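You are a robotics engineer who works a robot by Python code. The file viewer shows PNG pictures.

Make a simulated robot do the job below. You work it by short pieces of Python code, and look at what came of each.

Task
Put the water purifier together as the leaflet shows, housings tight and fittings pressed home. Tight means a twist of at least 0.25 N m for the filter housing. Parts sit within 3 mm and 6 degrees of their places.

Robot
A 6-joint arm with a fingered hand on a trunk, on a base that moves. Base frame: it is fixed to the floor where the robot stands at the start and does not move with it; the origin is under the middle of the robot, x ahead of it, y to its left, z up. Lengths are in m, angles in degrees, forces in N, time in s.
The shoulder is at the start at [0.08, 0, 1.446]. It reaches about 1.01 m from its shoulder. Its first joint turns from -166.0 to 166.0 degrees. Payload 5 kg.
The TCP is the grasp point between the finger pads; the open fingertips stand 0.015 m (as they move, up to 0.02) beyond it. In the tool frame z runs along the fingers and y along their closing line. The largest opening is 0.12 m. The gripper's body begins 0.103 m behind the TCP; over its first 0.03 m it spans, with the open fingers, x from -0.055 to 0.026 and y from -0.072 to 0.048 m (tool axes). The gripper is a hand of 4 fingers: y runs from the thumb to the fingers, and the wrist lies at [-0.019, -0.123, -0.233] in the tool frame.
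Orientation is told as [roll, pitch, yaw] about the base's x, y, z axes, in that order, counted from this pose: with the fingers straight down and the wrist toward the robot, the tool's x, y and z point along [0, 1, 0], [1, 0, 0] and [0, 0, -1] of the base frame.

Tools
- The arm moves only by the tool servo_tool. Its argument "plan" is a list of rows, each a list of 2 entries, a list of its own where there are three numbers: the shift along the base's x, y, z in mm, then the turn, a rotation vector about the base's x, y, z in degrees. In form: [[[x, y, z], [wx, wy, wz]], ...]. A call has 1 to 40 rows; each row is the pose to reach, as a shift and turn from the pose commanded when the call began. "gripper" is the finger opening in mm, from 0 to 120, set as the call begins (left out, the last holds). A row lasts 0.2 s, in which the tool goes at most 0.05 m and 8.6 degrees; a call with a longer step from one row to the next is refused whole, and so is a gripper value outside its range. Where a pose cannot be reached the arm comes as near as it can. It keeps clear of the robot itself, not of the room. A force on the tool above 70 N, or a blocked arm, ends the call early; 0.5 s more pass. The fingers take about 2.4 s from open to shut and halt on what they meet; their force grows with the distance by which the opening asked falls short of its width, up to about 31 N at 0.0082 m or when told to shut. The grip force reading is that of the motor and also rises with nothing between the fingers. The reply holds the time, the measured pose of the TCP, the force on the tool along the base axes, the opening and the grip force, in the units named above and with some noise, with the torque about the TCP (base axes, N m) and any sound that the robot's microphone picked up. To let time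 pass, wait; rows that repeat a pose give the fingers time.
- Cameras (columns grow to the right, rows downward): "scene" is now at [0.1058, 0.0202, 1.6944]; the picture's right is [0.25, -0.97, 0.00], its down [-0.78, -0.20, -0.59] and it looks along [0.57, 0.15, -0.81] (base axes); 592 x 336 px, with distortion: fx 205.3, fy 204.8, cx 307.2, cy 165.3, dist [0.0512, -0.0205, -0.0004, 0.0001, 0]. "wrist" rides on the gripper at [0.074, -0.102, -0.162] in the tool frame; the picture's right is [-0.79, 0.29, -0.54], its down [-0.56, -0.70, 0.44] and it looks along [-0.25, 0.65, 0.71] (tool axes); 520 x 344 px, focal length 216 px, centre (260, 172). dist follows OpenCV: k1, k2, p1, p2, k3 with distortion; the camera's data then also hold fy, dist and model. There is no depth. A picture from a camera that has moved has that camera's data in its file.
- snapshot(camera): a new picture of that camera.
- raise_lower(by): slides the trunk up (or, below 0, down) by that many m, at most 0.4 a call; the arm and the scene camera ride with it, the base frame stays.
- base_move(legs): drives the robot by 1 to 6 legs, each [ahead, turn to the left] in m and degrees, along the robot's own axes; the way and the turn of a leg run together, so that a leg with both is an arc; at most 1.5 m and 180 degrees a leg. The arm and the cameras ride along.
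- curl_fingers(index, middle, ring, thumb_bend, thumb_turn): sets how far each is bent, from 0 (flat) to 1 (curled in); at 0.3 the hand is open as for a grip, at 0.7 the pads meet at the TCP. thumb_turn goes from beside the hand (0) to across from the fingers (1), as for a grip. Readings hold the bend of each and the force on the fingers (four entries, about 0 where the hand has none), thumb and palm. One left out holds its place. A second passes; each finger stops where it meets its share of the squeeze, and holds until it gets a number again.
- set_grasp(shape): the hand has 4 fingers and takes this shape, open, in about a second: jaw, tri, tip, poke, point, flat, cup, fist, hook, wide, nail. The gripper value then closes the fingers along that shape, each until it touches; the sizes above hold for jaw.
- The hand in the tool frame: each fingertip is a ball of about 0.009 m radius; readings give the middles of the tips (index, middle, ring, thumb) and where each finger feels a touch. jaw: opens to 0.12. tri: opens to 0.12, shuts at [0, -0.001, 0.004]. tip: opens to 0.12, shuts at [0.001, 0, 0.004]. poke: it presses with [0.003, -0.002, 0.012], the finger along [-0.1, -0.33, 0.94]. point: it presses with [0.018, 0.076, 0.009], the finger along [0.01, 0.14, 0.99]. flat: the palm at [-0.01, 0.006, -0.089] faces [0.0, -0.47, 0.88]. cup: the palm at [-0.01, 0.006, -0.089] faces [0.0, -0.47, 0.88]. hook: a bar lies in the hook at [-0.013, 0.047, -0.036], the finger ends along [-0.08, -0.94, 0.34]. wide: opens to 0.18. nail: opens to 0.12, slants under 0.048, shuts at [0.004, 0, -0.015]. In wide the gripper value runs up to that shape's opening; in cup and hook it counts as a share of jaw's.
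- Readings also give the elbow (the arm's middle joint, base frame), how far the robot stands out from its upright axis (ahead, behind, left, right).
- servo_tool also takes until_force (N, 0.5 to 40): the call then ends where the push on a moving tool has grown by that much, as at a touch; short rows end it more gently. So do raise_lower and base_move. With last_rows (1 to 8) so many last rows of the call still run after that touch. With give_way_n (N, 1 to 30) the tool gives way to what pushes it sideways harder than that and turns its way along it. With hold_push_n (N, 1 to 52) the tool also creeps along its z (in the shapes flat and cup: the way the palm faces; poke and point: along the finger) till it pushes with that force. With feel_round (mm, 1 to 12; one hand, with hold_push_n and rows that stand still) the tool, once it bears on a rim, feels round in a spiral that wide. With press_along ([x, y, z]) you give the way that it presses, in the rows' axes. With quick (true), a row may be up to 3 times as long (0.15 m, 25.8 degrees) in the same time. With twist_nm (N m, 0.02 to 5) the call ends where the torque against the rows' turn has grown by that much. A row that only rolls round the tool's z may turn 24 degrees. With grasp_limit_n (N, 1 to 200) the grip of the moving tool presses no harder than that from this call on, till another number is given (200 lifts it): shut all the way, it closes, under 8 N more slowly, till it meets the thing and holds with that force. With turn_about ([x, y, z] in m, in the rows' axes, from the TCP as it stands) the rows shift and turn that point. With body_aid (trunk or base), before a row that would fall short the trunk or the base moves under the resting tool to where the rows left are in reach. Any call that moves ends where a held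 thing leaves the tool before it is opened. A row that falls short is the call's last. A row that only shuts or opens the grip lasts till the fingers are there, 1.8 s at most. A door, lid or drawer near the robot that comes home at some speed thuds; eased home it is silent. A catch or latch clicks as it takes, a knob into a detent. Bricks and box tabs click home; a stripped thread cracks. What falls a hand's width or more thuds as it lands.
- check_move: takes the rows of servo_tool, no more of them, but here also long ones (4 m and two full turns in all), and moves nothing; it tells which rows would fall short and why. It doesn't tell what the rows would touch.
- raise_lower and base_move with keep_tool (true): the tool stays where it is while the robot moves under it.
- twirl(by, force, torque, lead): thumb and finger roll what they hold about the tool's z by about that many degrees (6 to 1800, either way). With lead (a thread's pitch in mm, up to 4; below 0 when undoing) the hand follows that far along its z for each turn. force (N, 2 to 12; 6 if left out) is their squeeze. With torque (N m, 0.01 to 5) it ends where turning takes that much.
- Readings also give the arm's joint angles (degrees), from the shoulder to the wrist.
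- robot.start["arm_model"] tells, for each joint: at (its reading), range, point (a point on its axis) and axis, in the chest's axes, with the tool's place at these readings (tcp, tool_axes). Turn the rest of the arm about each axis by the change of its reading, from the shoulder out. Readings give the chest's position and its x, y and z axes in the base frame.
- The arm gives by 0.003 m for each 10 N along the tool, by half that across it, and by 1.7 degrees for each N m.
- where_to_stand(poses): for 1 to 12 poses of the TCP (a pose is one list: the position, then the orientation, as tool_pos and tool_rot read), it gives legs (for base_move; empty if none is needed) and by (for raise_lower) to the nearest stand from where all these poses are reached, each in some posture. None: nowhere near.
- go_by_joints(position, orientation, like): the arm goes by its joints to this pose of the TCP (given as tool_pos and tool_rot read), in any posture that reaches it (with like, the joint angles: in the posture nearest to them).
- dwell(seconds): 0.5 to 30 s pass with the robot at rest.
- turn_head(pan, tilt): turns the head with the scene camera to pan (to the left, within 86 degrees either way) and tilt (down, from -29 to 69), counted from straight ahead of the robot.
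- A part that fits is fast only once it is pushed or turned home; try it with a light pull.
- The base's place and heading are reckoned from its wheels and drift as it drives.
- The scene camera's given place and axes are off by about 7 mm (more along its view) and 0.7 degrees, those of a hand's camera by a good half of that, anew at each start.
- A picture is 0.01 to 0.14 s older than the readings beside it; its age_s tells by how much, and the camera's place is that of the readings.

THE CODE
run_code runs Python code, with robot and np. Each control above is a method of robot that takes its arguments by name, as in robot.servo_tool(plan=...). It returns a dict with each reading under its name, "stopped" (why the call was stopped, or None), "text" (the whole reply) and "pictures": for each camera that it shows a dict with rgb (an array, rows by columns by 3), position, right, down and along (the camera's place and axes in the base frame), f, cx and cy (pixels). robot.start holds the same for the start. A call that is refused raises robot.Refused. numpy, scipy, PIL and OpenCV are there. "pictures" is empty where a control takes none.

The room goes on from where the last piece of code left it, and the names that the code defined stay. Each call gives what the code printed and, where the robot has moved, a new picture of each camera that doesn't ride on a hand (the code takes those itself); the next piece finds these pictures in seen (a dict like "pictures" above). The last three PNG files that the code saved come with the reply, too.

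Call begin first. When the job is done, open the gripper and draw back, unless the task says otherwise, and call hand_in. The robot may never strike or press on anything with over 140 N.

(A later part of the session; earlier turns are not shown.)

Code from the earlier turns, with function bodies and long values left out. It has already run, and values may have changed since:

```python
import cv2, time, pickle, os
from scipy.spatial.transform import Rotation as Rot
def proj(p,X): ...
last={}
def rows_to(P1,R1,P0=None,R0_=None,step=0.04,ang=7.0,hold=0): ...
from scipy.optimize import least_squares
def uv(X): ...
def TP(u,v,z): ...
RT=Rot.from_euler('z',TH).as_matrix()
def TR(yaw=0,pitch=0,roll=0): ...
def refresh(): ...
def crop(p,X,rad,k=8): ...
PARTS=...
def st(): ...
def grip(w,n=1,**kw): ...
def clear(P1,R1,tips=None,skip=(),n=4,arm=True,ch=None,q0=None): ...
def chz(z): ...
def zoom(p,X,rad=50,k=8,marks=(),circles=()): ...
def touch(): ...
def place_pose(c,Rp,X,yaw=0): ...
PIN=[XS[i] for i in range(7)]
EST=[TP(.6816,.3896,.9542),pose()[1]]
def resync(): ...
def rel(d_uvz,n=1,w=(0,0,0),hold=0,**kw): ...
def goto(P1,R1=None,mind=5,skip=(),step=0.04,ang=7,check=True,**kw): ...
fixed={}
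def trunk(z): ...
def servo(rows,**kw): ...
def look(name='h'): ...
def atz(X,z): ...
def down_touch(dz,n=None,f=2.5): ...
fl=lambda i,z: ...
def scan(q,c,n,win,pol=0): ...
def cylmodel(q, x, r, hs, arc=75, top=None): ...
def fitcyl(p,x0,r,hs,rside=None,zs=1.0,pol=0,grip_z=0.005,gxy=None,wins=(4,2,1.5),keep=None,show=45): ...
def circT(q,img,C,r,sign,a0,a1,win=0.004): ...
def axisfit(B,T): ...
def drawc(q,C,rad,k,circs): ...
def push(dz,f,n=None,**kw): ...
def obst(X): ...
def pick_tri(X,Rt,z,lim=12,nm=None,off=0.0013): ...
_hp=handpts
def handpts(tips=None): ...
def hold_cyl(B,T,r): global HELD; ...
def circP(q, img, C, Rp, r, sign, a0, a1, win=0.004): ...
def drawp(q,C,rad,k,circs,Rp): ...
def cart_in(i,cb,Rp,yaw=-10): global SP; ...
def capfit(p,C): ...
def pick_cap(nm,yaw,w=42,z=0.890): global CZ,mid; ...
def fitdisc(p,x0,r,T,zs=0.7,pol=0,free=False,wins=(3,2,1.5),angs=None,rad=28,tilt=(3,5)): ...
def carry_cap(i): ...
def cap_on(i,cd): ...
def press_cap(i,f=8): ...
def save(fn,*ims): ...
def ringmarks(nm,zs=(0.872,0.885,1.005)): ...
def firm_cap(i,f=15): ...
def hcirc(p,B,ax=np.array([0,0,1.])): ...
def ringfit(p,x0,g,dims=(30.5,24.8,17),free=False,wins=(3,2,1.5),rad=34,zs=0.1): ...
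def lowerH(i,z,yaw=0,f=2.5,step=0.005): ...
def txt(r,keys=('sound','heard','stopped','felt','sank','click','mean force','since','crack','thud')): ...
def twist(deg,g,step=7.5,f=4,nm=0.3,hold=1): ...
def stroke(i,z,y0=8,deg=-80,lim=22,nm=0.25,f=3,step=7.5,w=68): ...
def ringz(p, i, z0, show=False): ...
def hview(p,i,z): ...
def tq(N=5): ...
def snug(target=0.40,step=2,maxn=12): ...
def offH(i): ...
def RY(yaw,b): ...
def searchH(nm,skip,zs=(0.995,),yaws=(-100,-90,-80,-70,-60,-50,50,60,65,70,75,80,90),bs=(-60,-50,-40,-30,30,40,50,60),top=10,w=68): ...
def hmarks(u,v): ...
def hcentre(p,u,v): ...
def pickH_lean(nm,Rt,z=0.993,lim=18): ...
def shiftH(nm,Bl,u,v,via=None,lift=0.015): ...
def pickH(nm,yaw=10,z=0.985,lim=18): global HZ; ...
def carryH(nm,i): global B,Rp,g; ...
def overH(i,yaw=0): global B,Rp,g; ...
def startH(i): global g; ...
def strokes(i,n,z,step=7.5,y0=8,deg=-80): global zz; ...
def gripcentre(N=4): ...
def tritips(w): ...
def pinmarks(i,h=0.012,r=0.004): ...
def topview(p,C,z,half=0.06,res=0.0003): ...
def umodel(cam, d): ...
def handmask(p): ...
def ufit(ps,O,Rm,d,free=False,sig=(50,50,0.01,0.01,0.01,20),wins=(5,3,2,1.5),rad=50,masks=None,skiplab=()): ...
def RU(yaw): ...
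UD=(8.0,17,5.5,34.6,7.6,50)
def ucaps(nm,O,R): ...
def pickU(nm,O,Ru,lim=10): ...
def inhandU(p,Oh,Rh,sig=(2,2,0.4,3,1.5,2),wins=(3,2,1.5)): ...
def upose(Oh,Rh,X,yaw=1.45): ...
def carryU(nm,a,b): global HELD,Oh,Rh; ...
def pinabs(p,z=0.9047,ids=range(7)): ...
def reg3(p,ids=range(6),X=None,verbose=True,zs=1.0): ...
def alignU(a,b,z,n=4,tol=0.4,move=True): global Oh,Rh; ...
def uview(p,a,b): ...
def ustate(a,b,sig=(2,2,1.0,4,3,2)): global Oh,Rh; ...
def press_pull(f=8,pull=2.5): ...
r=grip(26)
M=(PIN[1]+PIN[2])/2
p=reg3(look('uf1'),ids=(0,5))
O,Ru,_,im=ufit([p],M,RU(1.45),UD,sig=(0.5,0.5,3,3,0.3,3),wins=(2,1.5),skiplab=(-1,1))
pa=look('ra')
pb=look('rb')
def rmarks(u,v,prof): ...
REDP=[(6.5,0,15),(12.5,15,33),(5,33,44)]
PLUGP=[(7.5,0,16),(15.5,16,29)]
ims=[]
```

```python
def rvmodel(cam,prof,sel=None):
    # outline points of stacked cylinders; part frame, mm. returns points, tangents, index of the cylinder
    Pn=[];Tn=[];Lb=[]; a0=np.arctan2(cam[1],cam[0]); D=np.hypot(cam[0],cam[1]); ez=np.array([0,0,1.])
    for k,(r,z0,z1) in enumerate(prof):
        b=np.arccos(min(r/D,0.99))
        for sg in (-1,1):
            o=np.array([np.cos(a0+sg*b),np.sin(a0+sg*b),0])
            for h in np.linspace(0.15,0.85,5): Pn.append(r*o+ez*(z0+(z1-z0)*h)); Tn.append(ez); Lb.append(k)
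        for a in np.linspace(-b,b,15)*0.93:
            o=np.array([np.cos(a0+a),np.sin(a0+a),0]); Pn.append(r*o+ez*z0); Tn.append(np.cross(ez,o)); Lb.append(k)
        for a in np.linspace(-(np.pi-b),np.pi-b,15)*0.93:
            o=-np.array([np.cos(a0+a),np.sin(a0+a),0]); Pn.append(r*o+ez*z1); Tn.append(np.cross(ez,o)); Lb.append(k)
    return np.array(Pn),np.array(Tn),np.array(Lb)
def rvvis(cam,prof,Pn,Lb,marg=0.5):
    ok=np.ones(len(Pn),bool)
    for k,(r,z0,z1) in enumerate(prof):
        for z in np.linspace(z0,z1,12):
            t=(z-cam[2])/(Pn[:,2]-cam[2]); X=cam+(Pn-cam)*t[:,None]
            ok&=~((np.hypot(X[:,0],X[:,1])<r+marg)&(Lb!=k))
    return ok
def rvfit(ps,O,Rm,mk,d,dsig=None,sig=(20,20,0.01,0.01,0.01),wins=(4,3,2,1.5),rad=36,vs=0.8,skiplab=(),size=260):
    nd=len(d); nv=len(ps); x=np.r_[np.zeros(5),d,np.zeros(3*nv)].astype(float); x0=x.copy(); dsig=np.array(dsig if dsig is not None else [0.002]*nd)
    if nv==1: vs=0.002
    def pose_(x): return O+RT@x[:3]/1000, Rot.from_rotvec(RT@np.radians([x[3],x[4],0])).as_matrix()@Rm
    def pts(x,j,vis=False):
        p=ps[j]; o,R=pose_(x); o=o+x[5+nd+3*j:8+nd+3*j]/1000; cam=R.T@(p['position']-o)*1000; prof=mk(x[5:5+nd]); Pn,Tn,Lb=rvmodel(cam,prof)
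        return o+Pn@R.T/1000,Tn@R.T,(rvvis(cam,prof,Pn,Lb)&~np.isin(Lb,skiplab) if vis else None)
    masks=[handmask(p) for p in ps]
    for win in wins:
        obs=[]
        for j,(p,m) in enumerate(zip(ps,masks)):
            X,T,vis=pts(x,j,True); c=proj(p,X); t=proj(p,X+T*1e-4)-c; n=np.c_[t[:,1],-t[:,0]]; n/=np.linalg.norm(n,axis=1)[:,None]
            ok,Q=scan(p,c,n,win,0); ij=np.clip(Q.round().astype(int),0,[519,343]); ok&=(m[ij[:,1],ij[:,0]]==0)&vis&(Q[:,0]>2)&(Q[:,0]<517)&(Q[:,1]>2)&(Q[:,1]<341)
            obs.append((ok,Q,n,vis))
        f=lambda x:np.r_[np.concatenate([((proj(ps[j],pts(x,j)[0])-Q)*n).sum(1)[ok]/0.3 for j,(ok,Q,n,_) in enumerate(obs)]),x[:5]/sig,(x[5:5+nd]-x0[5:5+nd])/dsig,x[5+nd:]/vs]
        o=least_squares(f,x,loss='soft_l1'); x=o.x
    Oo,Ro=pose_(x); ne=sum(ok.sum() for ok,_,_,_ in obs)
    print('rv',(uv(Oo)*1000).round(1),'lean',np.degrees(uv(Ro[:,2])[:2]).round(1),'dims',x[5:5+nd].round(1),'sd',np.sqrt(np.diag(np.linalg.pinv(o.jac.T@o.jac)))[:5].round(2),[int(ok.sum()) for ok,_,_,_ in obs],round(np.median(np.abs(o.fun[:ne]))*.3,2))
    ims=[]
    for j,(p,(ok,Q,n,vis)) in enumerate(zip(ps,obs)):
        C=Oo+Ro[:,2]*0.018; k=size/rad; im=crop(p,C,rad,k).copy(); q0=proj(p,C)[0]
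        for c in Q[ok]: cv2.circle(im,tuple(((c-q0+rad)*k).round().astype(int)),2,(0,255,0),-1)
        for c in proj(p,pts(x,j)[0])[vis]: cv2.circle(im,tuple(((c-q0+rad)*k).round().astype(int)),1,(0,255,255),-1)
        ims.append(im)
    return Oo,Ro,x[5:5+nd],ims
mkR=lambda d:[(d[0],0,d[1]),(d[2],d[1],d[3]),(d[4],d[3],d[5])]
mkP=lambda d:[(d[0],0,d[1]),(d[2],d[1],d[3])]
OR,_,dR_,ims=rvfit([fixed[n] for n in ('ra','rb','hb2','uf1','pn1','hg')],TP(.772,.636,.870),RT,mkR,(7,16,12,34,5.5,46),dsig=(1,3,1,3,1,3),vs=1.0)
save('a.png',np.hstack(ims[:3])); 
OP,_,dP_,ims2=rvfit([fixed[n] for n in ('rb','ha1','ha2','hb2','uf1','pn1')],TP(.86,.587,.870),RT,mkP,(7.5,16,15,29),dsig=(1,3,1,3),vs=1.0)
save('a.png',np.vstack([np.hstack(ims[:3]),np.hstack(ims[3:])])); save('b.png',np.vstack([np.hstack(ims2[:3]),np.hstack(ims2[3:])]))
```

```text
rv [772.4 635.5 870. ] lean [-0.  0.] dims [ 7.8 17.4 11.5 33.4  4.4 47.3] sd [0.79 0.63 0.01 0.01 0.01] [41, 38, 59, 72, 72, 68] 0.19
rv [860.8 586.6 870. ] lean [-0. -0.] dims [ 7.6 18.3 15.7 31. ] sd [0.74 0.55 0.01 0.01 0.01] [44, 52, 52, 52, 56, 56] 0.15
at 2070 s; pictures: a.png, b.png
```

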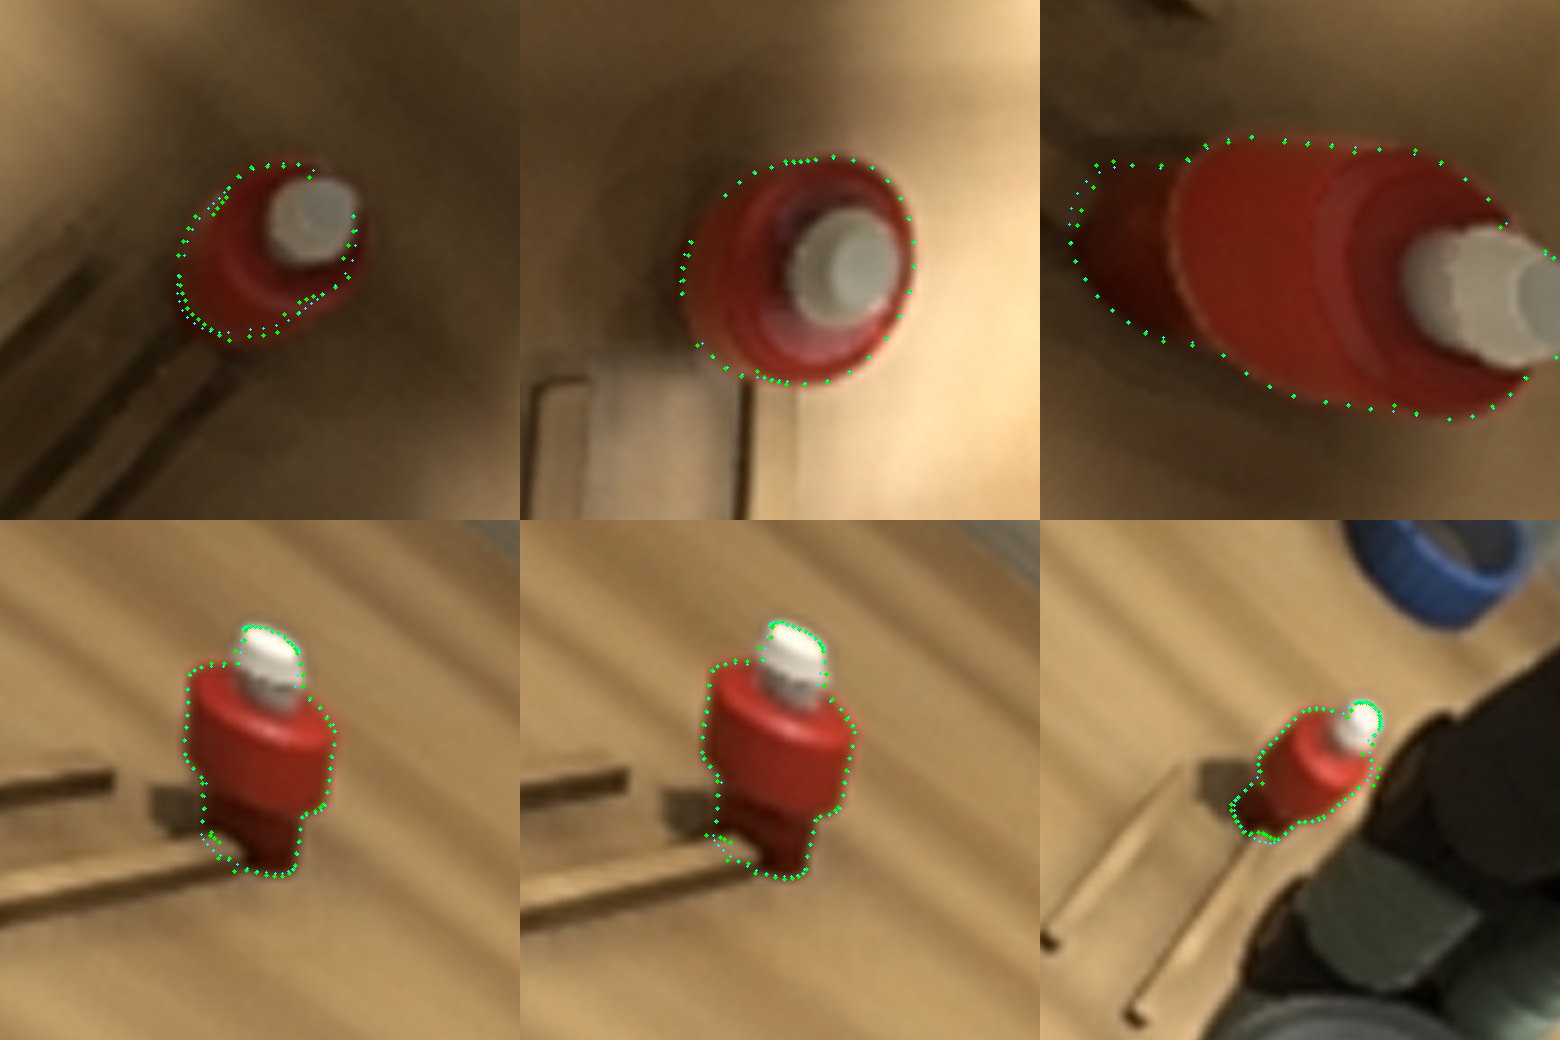

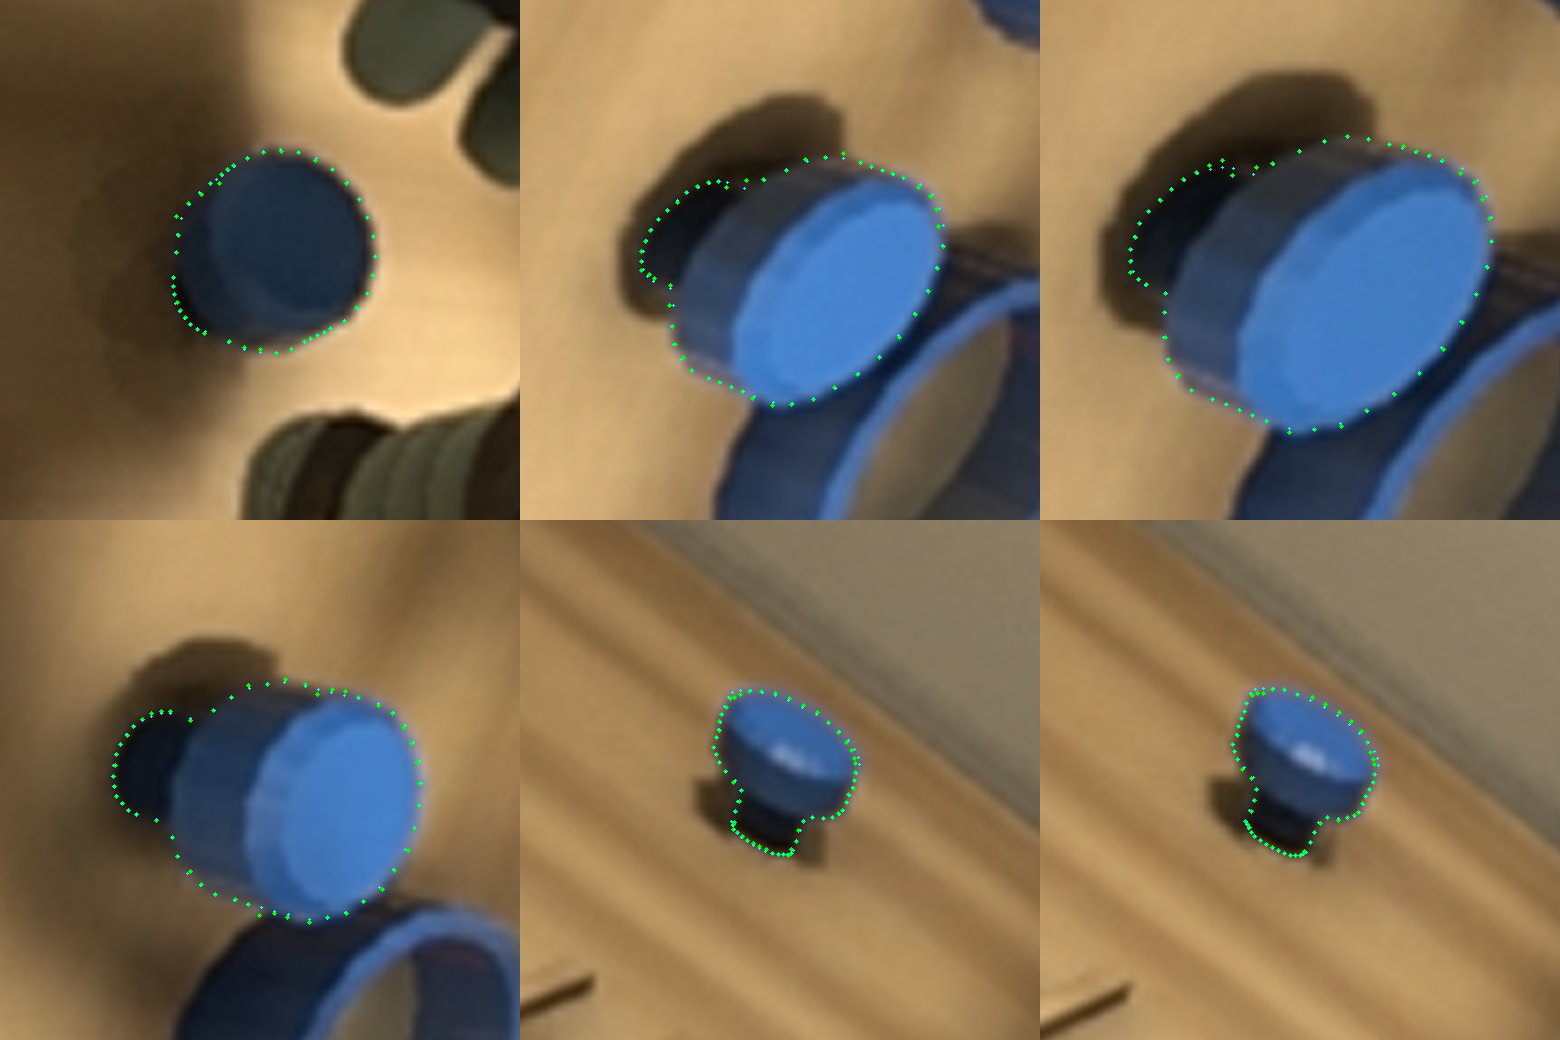

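```python
PD=(7.8,18.2,15.7,31.0); RDm=(7.8,17.5,11.8,33.6,4.6,47.3)
def pickRV(nm,O,mk,d,yaw,zc,w,lim=10,yoff=0.0):
    Rt=TR(yaw); grip(w); refresh(); m=np.array([0,yoff,0.0043])
    tgt=lambda O:atz(O,zc)-Rt@m
    print(clear(tgt(O),Rt,skip=[nm]))
    goto(tgt(O)+[0,0,0.04],Rt,step=0.02,skip=[nm]); p=look(); O,_,_,ims=rvfit([p],atz(O,0.870),RT,mk,d,wins=(3,2,1.5))
    r=servo(rows_to(tgt(O),Rt,EST[0],EST[1],step=0.004,hold=1),until_force=2); refresh(); st(); assert not r['stopped']
    for k in range(3):
        p=look(); O,_,_,ims=rvfit([p],atz(O,0.870),RT,mk,d,wins=(3,2,1.5),size=350); dd=uv(tgt(O)-EST[0])*1000; print(dd.round(1))
        if np.hypot(dd[0],dd[1])<0.7 or k==2: break
        rel((dd[0],dd[1],0),1,hold=1); refresh()
    grip(0,1,grasp_limit_n=lim); refresh(); st(); print(last['fingertips'],touch())
    p=look(); O,Ru,_,im2=rvfit([p],O,RT,mk,d,sig=(3,3,0.3,3,3),wins=(3,2,1.5),size=350)
    P,R=p['tool']; save('a.png',ims[0],im2[0]); return R.T@(O-P),R.T@Ru
Oh,Rh=pickRV('plug',OP,mkP,PD,-20,0.897,42,yoff=-0.002)
```

```text
([(15, 'table', 'f1'), (37, 'leg', 'palm'), (40, 'leaflet', 'palm'), (41, 'wall', 'f0')], array([ -9.,  48.,   0.,  47., -29., -71.,  52.]))
rv [860.8 586.3 870. ] lean [ 0. -0.] dims [ 7.8 18.2 15.7 31. ] sd [0.15 0.13 0.01 0.01 0.01] [32] 0.29
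t 2075.7 uvz [864.4 588.3 901.4] r/p/yaw [  0.1  -0.1 -20. ] F [0.3 0.2 0.3] T [0.03 0.   0.  ] w 0.0425 g 0.1 ff [0.0, 0.0, 0.0, 0.0, 0.1, 0.0] 
rv [860.4 586.9 870. ] lean [0. 0.] dims [ 7.8 18.2 15.7 31. ] sd [0.12 0.12 0.01 0.01 0.01] [28] 0.28
[-2.1 -1.4 -0.4]
rv [860.9 586.3 870. ] lean [-0.  0.] dims [ 7.8 18.2 15.7 31. ] sd [0.11 0.1  0.01 0.01 0.01] [31] 0.12
[ 0.6  0.5 -0.4]
rv [860.8 586.8 870. ] lean [0. 0.] dims [ 7.8 18.2 15.7 31. ] sd [0.11 0.11 0.01 0.01 0.01] [30] 0.2
[-0.4  0.2 -0.5]
t 2079.4 uvz [863.1 586.4 901.5] r/p/yaw [  0.1  -0.2 -19.8] F [-0.1 -0.2 -0. ] T [-0.01 -0.02  0.  ] w 0.0232 g 8.7 ff [4.3, 2.6, 0.1, 0.1, 7.3, 0.0] 
[[0.0109, 0.0184, 0.0052], [-0.0118, 0.0189, 0.0037], [-0.0329, -0.0078, -0.0732], [0.0004, -0.025, 0.0039]] ['touch: [[0.0084, 0.0119, 0.0047], [-0.0086, 0.0127, 0.0042], -, [0.0003, -0.0172, 0.0043]]']
rv [861.5 585.5 870. ] lean [1.  0.8] dims [ 7.8 18.2 15.7 31. ] sd [0.49 0.26 0.3  0.82 1.6 ] [15] 0.15
at 2079 s; pictures: scene, a.png
```

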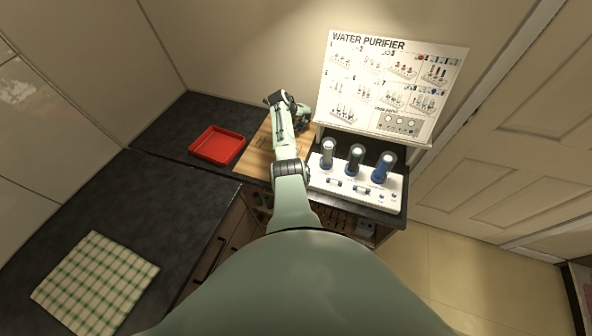

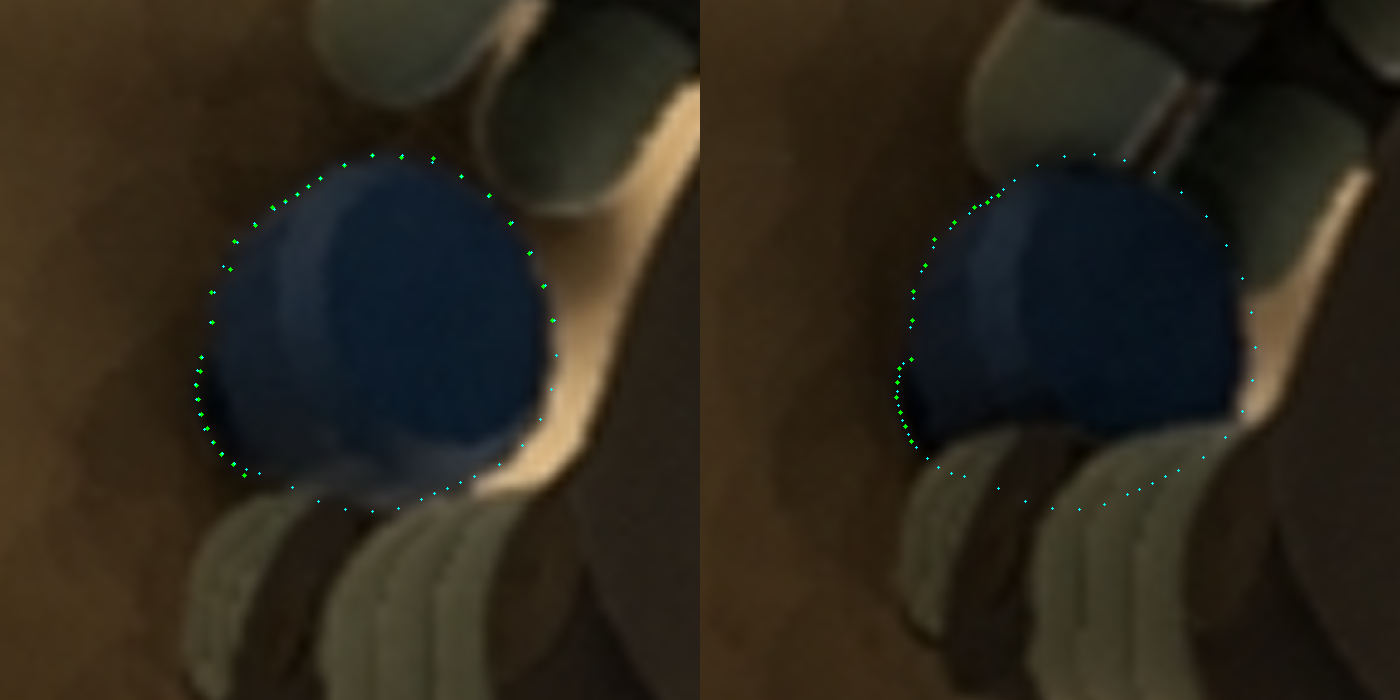

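```python
def handmask(p,labs=('thumb','palm')):
    m=np.zeros(p['rgb'].shape[:2],np.uint8); P,R=p['tool']
    for c,r,lab in _hp(p['tips']):
        if lab not in labs: continue
        X=P+R@np.array(c); dz=(X-p['position'])@p['along']
        if dz>0.02: cv2.circle(m,tuple(proj(p,X)[0].round().astype(int)),int(216*r/dz+1.5),1,-1)
    return m
def inhandRV(p,mk,d,Oh,Rh,sig=(1.5,1.5,0.3,2,2),wins=(2,1.5),skiplab=()):
    P,R=p['tool']; O,Ru,_,im=rvfit([p],P+R@Oh,R@Rh,mk,d,sig=sig,wins=wins,size=350,skiplab=skiplab)
    Oh2,Rh2=R.T@(O-P),R.T@Ru; print('  in hand',(Oh2*1000).round(1),'axis',Rh2[:,2].round(3)); return Oh2,Rh2,im[0]
PARTS.pop('plug'); Oh0=Oh.copy(); Rh0=EST[1].T@RT
rel((0,0,25),4,hold=1); refresh(); st(); p=look(); Oh,Rh,im1=inhandRV(p,mkP,PD,Oh,Rh0)
HELD=[(Oh+Rh[:,2]*0.008,0.009,'held'),(Oh+Rh[:,2]*0.024,0.016,'held')]
goto(TP(0.83,0.60,1.0),step=0.03); goto(TP(0.72,0.60,1.06),TR(-10),step=0.03); trunk(1.50)
goto(TP(0.66,0.52,1.115),TR(-10),step=0.03)
goto(TP(0.62,0.25,1.115),TR(-25),step=0.035)
goto(TP(0.595,0.135,1.09),TR(-40),step=0.03)
goto(TP(0.595,0.135,1.02),TR(-40),step=0.03); trunk(1.42)
goto(TP(0.598,0.138,0.975),TR(-40),step=0.02)
p=look('pl1'); Oh,Rh,im=inhandRV(p,mkP,PD,Oh,Rh); print(pinabs(p)); save('a.png',im1,im,p['rgb'])
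```

```text
t 2081.1 uvz [864.1 586.8 925.5] r/p/yaw [  0.1  -0.2 -19.8] F [ 0.   0.1 -0.4] T [-0.04 -0.01  0.  ] w 0.0235 g 9.3 ff [5.0, 3.8, 0.1, 0.0, 9.0, 0.0] 
rv [862.6 586.1 894. ] lean [-0.1  0.6] dims [ 7.8 18.2 15.7 31. ] sd [0.31 0.23 0.3  0.62 0.84] [27] 0.16
  in hand [-0.9 -1.  31.9] axis [ 0.012 -0.002 -1.   ]
rv [597.7 137.2 942.3] lean [1.  0.5] dims [ 7.8 18.2 15.7 31. ] sd [0.31 0.25 0.31 0.81 0.87] [27] 0.27
  in hand [-1.1 -0.6 32. ] axis [ 0.019  0.006 -1.   ]
{3: (array([606.9, 245.5]), np.float64(9.5)), 5: (array([606.3, 142. ]), np.float64(8.4))}
at 2099 s; pictures: scene, a.png
```

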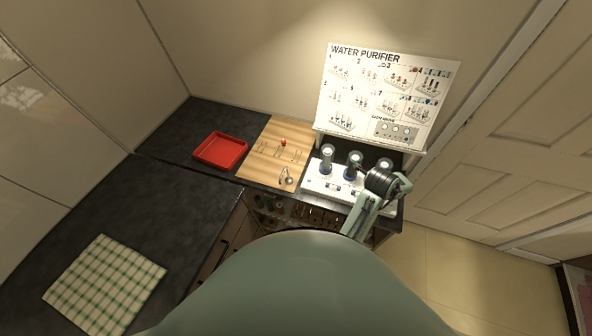

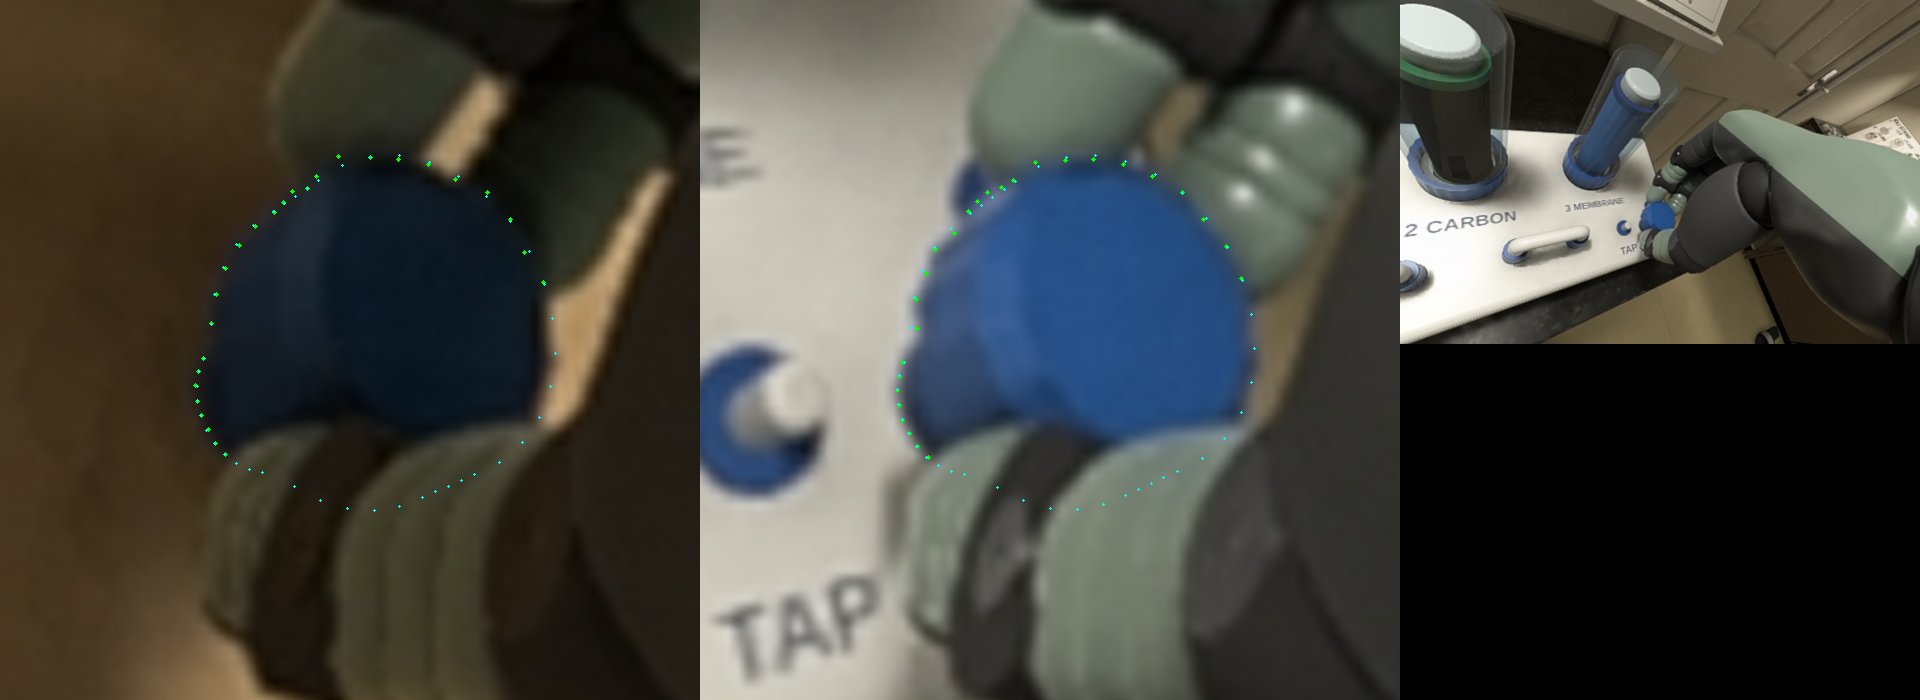

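```python
def alignRV(i,z,yaw,n=4,tol=0.4,move=True,ids=None):
    M=atz(PIN[i],z)
    w=np.cross([0,0,-1.],Rh[:,2]); Rp=Rot.from_rotvec(w).as_matrix()
    if move: goto(*place_pose(Oh,Rp,M,yaw),step=0.006,skip=['manifold'],mind=3)
    for k in range(n):
        p=reg3(look(),ids=ids or (i,)); P,R=p['tool']; d=uv(P+R@Oh-M)*1000; print(' off',d.round(2))
        if np.hypot(d[0],d[1])<tol or k==n-1: break
        gk=0.9 if np.hypot(d[0],d[1])>2 else 0.65
        rel((-gk*d[0],-gk*d[1],0),1,hold=1); refresh()
    return p
def rvview(p,i,r=.0078):
    P,R=p['tool']; return zoom(p,PIN[i]+[0,0,.012],36,10,[],[(PIN[i],.0087),(P+R@Oh,r)])
Oh=np.array([-0.0007,-0.0011,0.0319]); Rh=Rot.from_rotvec(np.cross([0,0,-1.],[0.008,0,-1])).as_matrix()@Rh0
p=alignRV(5,0.930,-40,n=3); a=rvview(p,5)
rel((0,0,-8),3,hold=1); refresh()
p=alignRV(5,0.922,-40,move=False); st(); print(clear(EST[0]-[0,0,.018],EST[1],skip=['manifold']))
save('a.png',a,rvview(p,5))
```

```text
reg [5] [ 0.4 -1.2 -0. ] res 0.0
 off [-1.33  0.52  0.9 ]
  reg [5] [ 0.4 -0.1 -0. ] res 0.0
 off [-0.66  0.46  0.43]
  reg [5] [ 0.1 -0.3 -0. ] res 0.0
 off [ 0.59 -0.04  0.8 ]
  reg [5] [ 0.1 -0.5  0. ] res 0.0
 off [ 0.66 -0.23  0.61]
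  reg [5] [ 0.6 -0.2 -0. ] res 0.0
 off [-0.7   0.28  0.37]
  reg [5] [-0.3 -0.5  0. ] res 0.0
 off [ 0.69 -0.43  0.08]
  reg [5] [-0.1 -0.5  0. ] res 0.0
 off [ 0.69 -0.46 -0.06]
t 2107.6 uvz [607.1 141.6 953.8] r/p/yaw [  0.4  -0.3 -39.6] F [-0.2  0.3  0.1] T [-0.03  0.04  0.02] w 0.0248 g 9.8 ff [5.7, 4.4, 0.0, 0.1, 9.7, 0.0] 
([(15, 'k3', 'palm'), (24, 'V2b', 'thumb'), (29, 'V2', 'thumb'), (31, 'c3', 'f0')], array([ 32.,   1.,   0., 121., -15., -88.,  22.]))
at 2108 s; pictures: scene, a.png
```

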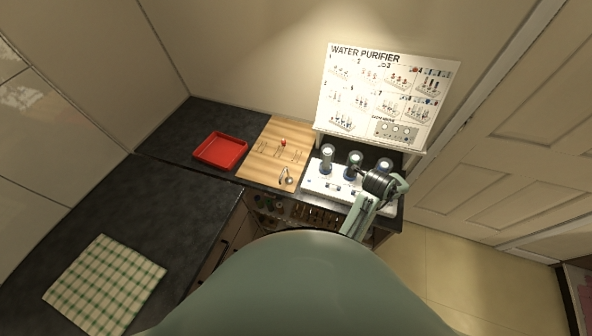

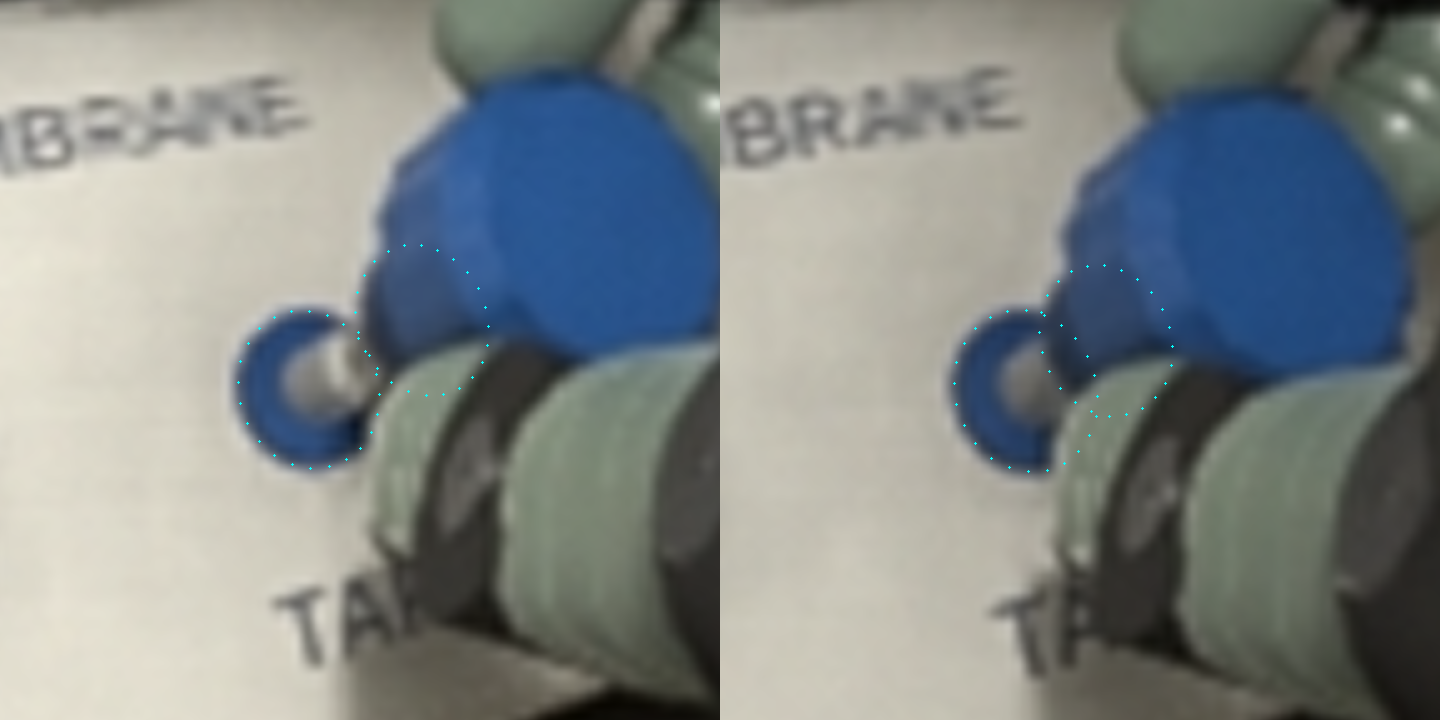

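```python
rel((-0.3,0.35,0),1,hold=1); refresh(); p=reg3(look(),ids=(5,)); P,R=p['tool']; print(uv(P+R@Oh-PIN[5])*1000)
r=down_touch(21,14,f=3); txt(r)
p=look(); P,R=p['tool']; print(uv(P+R@Oh-PIN[5])*1000); save('a.png',rvview(p,5))
```

```text
reg [5] [-0.5 -0.4 -0. ] res 0.0
[ 0.3822  0.1126 17.5813]
t 2112.4 uvz [606.  143.2 937.5] r/p/yaw [  0.4  -0.3 -39.7] F [-1.7  0.2  0.8] T [ 0.   -0.03 -0.04] w 0.0249 g 9.7 ff [4.8, 4.2, 0.0, 0.1, 10.2, 0.0] 
['touch: [[0.0083, 0.0124, 0.0057], [-0.009, 0.0135, 0.0039], -, [-0.0008, -0.0165, 0.0038]]']
['heard: snap', "stopped in row 14: the force on the tool changed by as much as was asked; the commanded pose now lies on the row's line, as far along as the tool got"]
[-0.3612 -0.0614  0.747 ]
at 2112 s; pictures: scene, a.png
```

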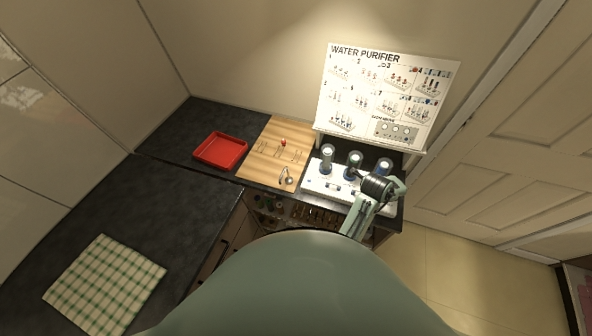

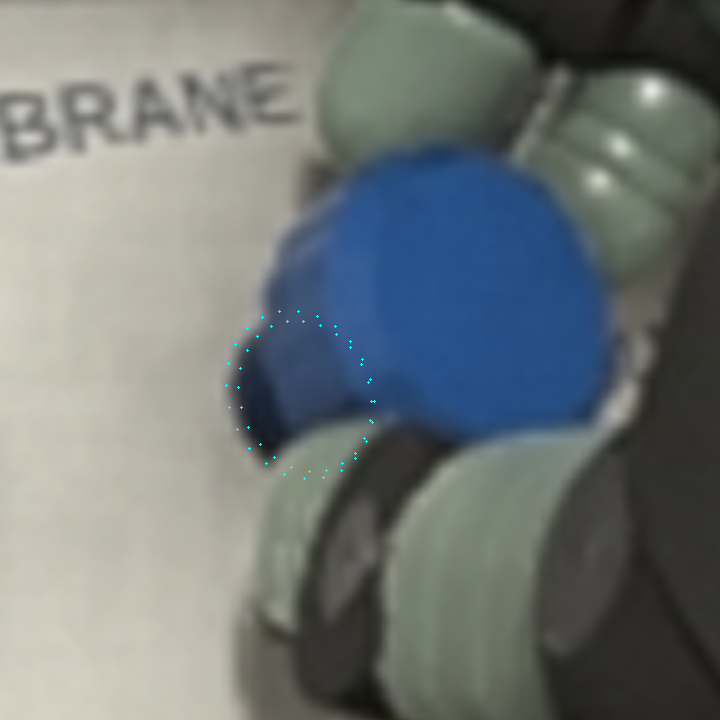

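```python
press_pull(f=6)
r=grip(40); txt(r); resync(); HELD=[]
rel((0,0,35),4,hold=1); refresh(); PARTS['knob']=(0.6056,0.1433,0.016,0.938)
goto(TP(0.60,0.09,0.99),TR(-30),step=0.02); p=look('kn1'); print(pinabs(p,ids=(6,)))
O,Ru,_,im=rvfit([p],PIN[5],RT,mkP,PD,sig=(2,2,2,2,2),wins=(2,1.5),skiplab=(0,)); print(uv(O-PIN[5])*1000)
save('a.png',im[0],cv2.resize(p['rgb'],None,fx=2,fy=2,interpolation=cv2.INTER_CUBIC))
```

```text
['mean force: [-2.02, 0.68, 5.17]']
t 2114.7 uvz [606.4 143.7 935.6] r/p/yaw [  0.6  -0.4 -39.7] F [-3.1 -0.3  6.1] T [-0.01  0.01 -0.03] w 0.0253 g 9.9 ff [4.8, 4.3, 0.0, 0.0, 10.7, 0.0] 
t 2116.2 uvz [606.2 143.6 936.1] r/p/yaw [  0.4  -0.2 -39.8] F [-0.4  0.2  0.6] T [-0.02  0.01 -0.02] w 0.0249 g 10.0 ff [5.3, 4.2, 0.1, 0.0, 9.5, 0.0] 
["stopped in row 5: the force on the tool changed by as much as was asked; the commanded pose now lies on the row's line, as far along as the tool got"]
t 2118.1 uvz [607.1 143.6 937. ] r/p/yaw [  0.4  -0.2 -39.8] F [-0.8  0.  -0.5] T [-0.01 -0.03 -0.03] w 0.0251 g 10.3 ff [5.1, 4.3, 0.0, 0.1, 9.0, 0.0] 
['mean force: [-1.8, 0.52, 2.54]']
t 2120.0 uvz [607.2 143.7 936.6] r/p/yaw [  0.5  -0.3 -39.8] F [-1.2  0.1  2.6] T [-0.02 -0.01  0.01] w 0.0251 g 9.8 ff [5.5, 4.6, 0.0, 0.0, 9.9, 0.1] 
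['mean force: [-0.28, 0.11, 1.32]']
{6: (array([627.4,  98.3]), np.float64(8.4))}
rv [606.6 142.8 904.9] lean [-1.4 -0.2] dims [ 7.8 18.2 15.7 31. ] sd [0.6  0.59 0.88 1.46 1.63] [40] 0.18
[ 1.0229 -0.4777  0.2055]
at 2125 s; pictures: scene, a.png
```

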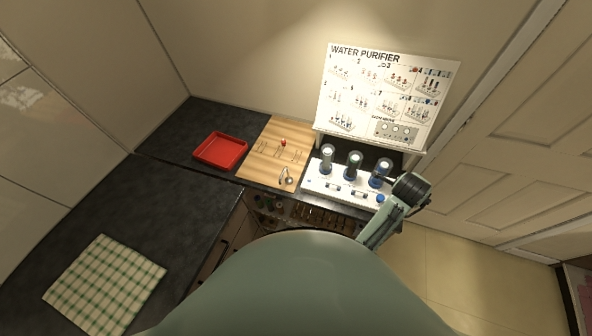

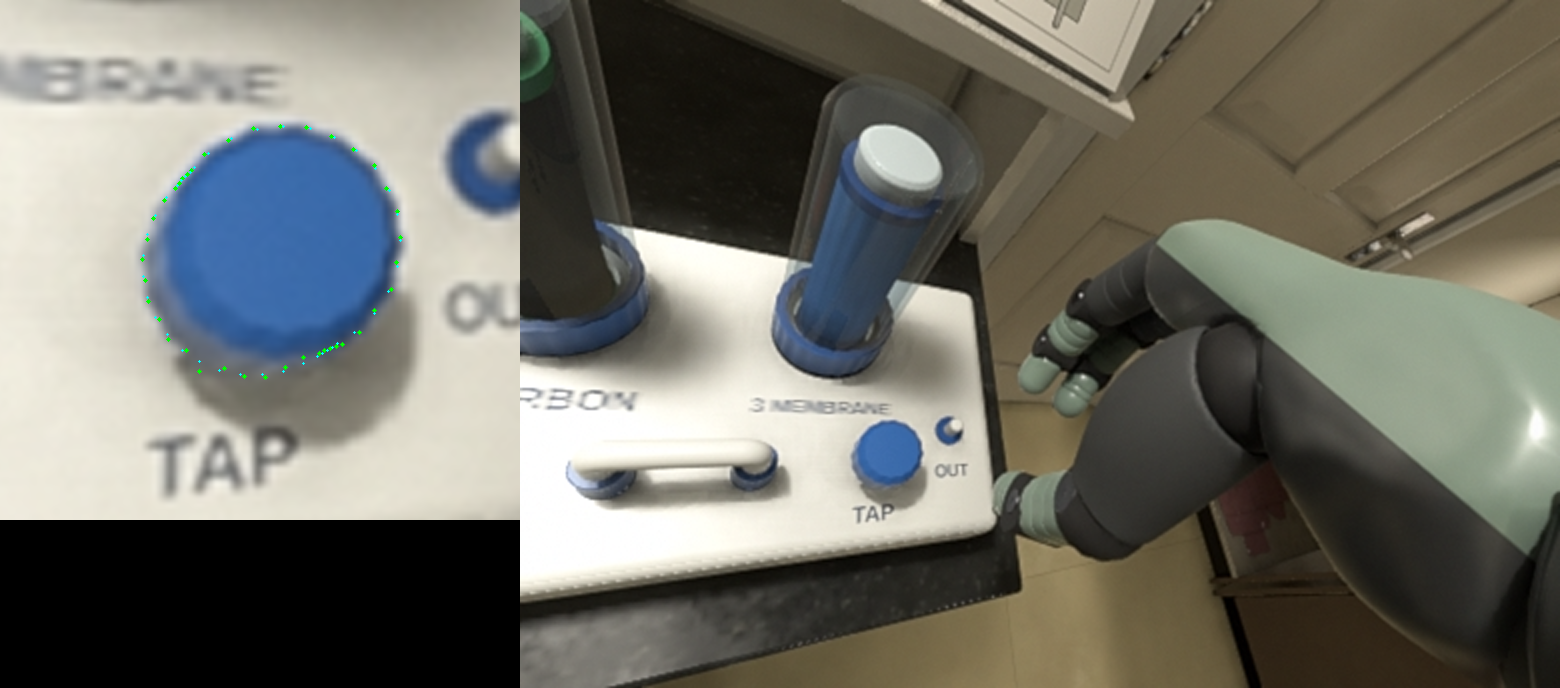

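```python
goto(TP(0.59,0.10,1.04),TR(-25),step=0.03); trunk(1.52)
goto(TP(0.60,0.10,1.12),TR(-10),step=0.03)
goto(TP(0.72,0.05,1.17),TR(-10,-25),step=0.03); p=look('lf9')
save('a.png',cv2.resize(p['rgb'],None,fx=3,fy=3,interpolation=cv2.INTER_CUBIC))
```

```text
at 2133 s; pictures: scene, a.png
```

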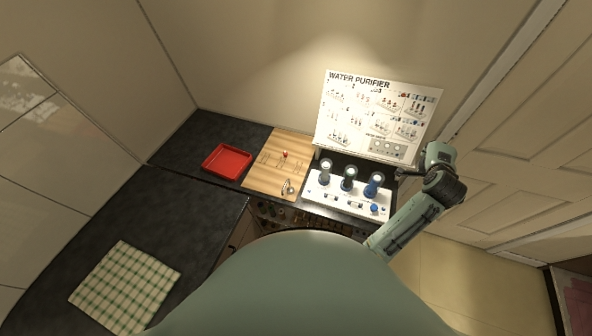

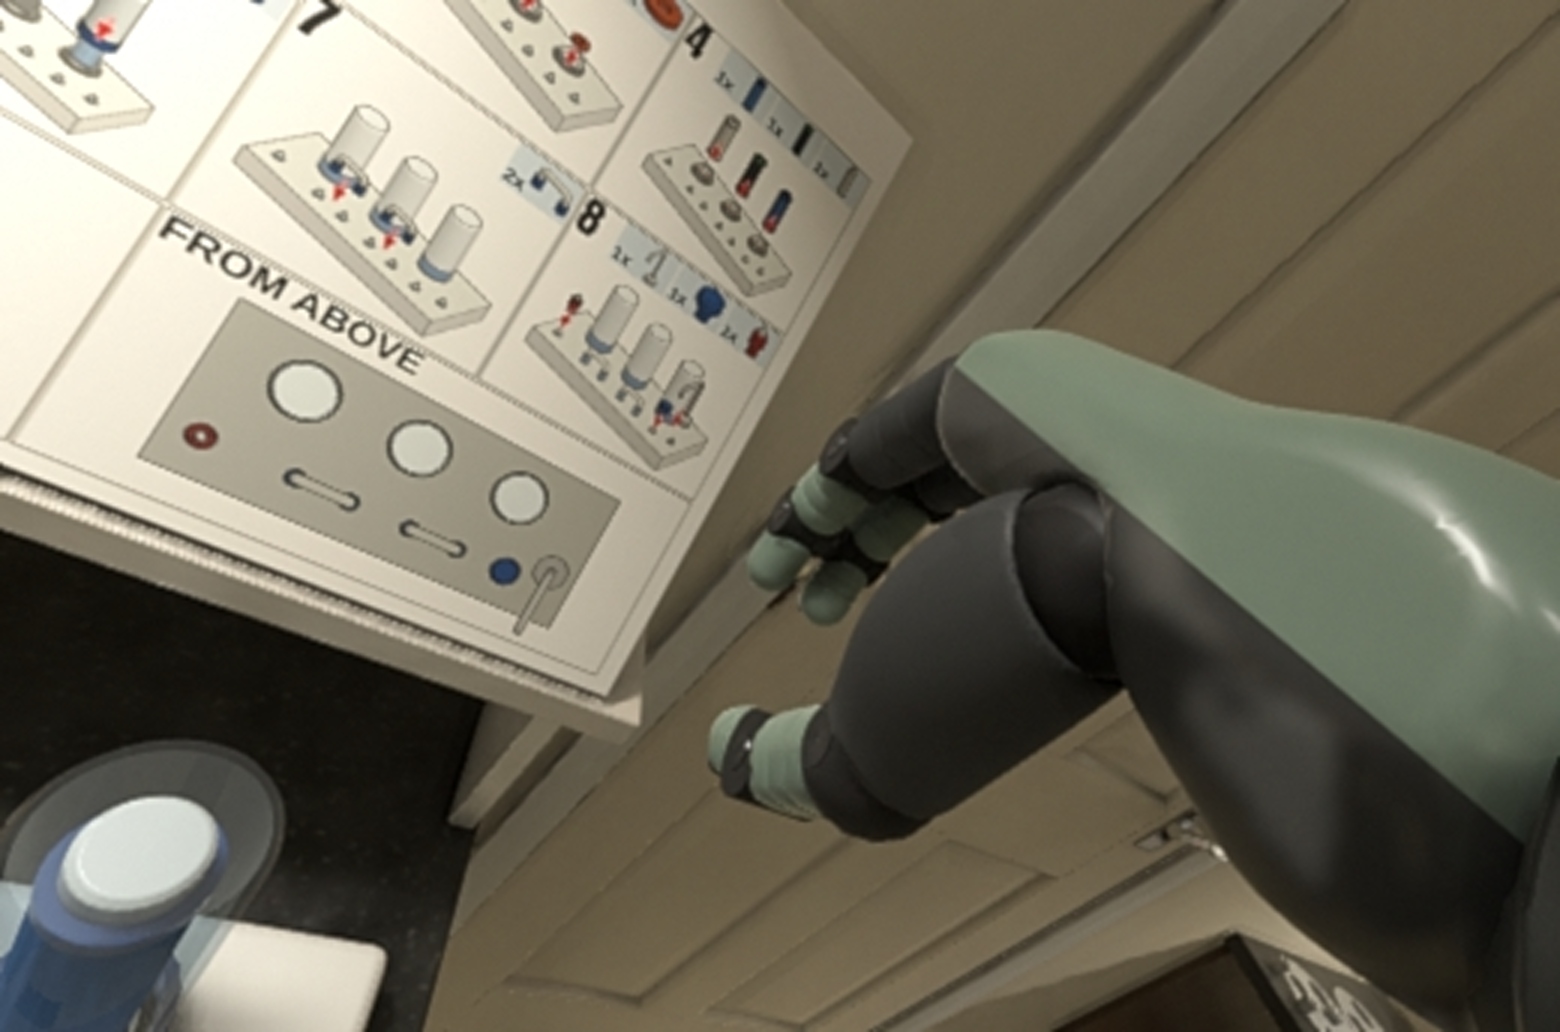

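```python
goto(TP(0.65,0.15,1.13),TR(-5,-5),step=0.035)
goto(TP(0.68,0.55,1.115),TR(-10),step=0.04); trunk(1.45)
goto(TP(0.77,0.635,1.0),TR(-15),step=0.04); trunk(1.39)
Oh,Rh=pickRV('red',OR,mkR,RDm,-15,0.898,34,yoff=-0.0025)
```

```text
([(16, 'table', 'thumb'), (62, 'tapE', 'fore'), (62, 'tapH', 'fore'), (84, 'leaflet', 'palm')], array([-16.,  37.,   0.,  67., -28., -80.,  50.]))
rv [771.2 635.8 870. ] lean [ 0. -0.] dims [ 7.8 17.5 11.8 33.6  4.6 47.3] sd [0.13 0.12 0.01 0.01 0.01] [43] 0.35
t 2150.9 uvz [774.6 634.4 900.8] r/p/yaw [  0.1   0.  -15. ] F [-0.1 -0.3  0. ] T [ 0.05  0.01 -0.01] w 0.0338 g 0.2 ff [0.0, 0.0, 0.0, 0.0, 0.0, 0.0] 
rv [771.7 635.7 870. ] lean [ 0. -0.] dims [ 7.8 17.5 11.8 33.6  4.6 47.3] sd [0.12 0.1  0.01 0.01 0.01] [41] 0.29
[-0.6  0.8  1. ]
rv [771.  635.5 870. ] lean [ 0. -0.] dims [ 7.8 17.5 11.8 33.6  4.6 47.3] sd [0.11 0.12 0.01 0.01 0.01] [37] 0.35
[-0.7 -0.7  1.4]
rv [771.3 635.9 870. ] lean [ 0. -0.] dims [ 7.8 17.5 11.8 33.6  4.6 47.3] sd [0.11 0.1  0.01 0.01 0.01] [40] 0.23
[0.3 0.6 1.3]
t 2154.8 uvz [773.3 634.6 901.6] r/p/yaw [  0.1   0.  -15. ] F [ 0.2 -0.5 -0.1] T [ 0.01 -0.03  0.04] w 0.0134 g 7.7 ff [4.5, 2.9, 0.0, 0.0, 7.9, 0.0] 
[[0.012, 0.0146, 0.0056], [-0.0114, 0.0163, 0.0038], [-0.0328, -0.0079, -0.073], [-0.0005, -0.0187, 0.0047]] ['touch: [[0.0064, 0.0105, 0.0052], [-0.0071, 0.0096, 0.0036], -, [-0.0003, -0.0109, 0.0042]]']
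rv [772.5 634.2 870. ] lean [1.8 0.8] dims [ 7.8 17.5 11.8 33.6  4.6 47.3] sd [0.26 0.19 0.3  0.32 0.41] [38] 0.19
at 2155 s; pictures: scene, a.png
```

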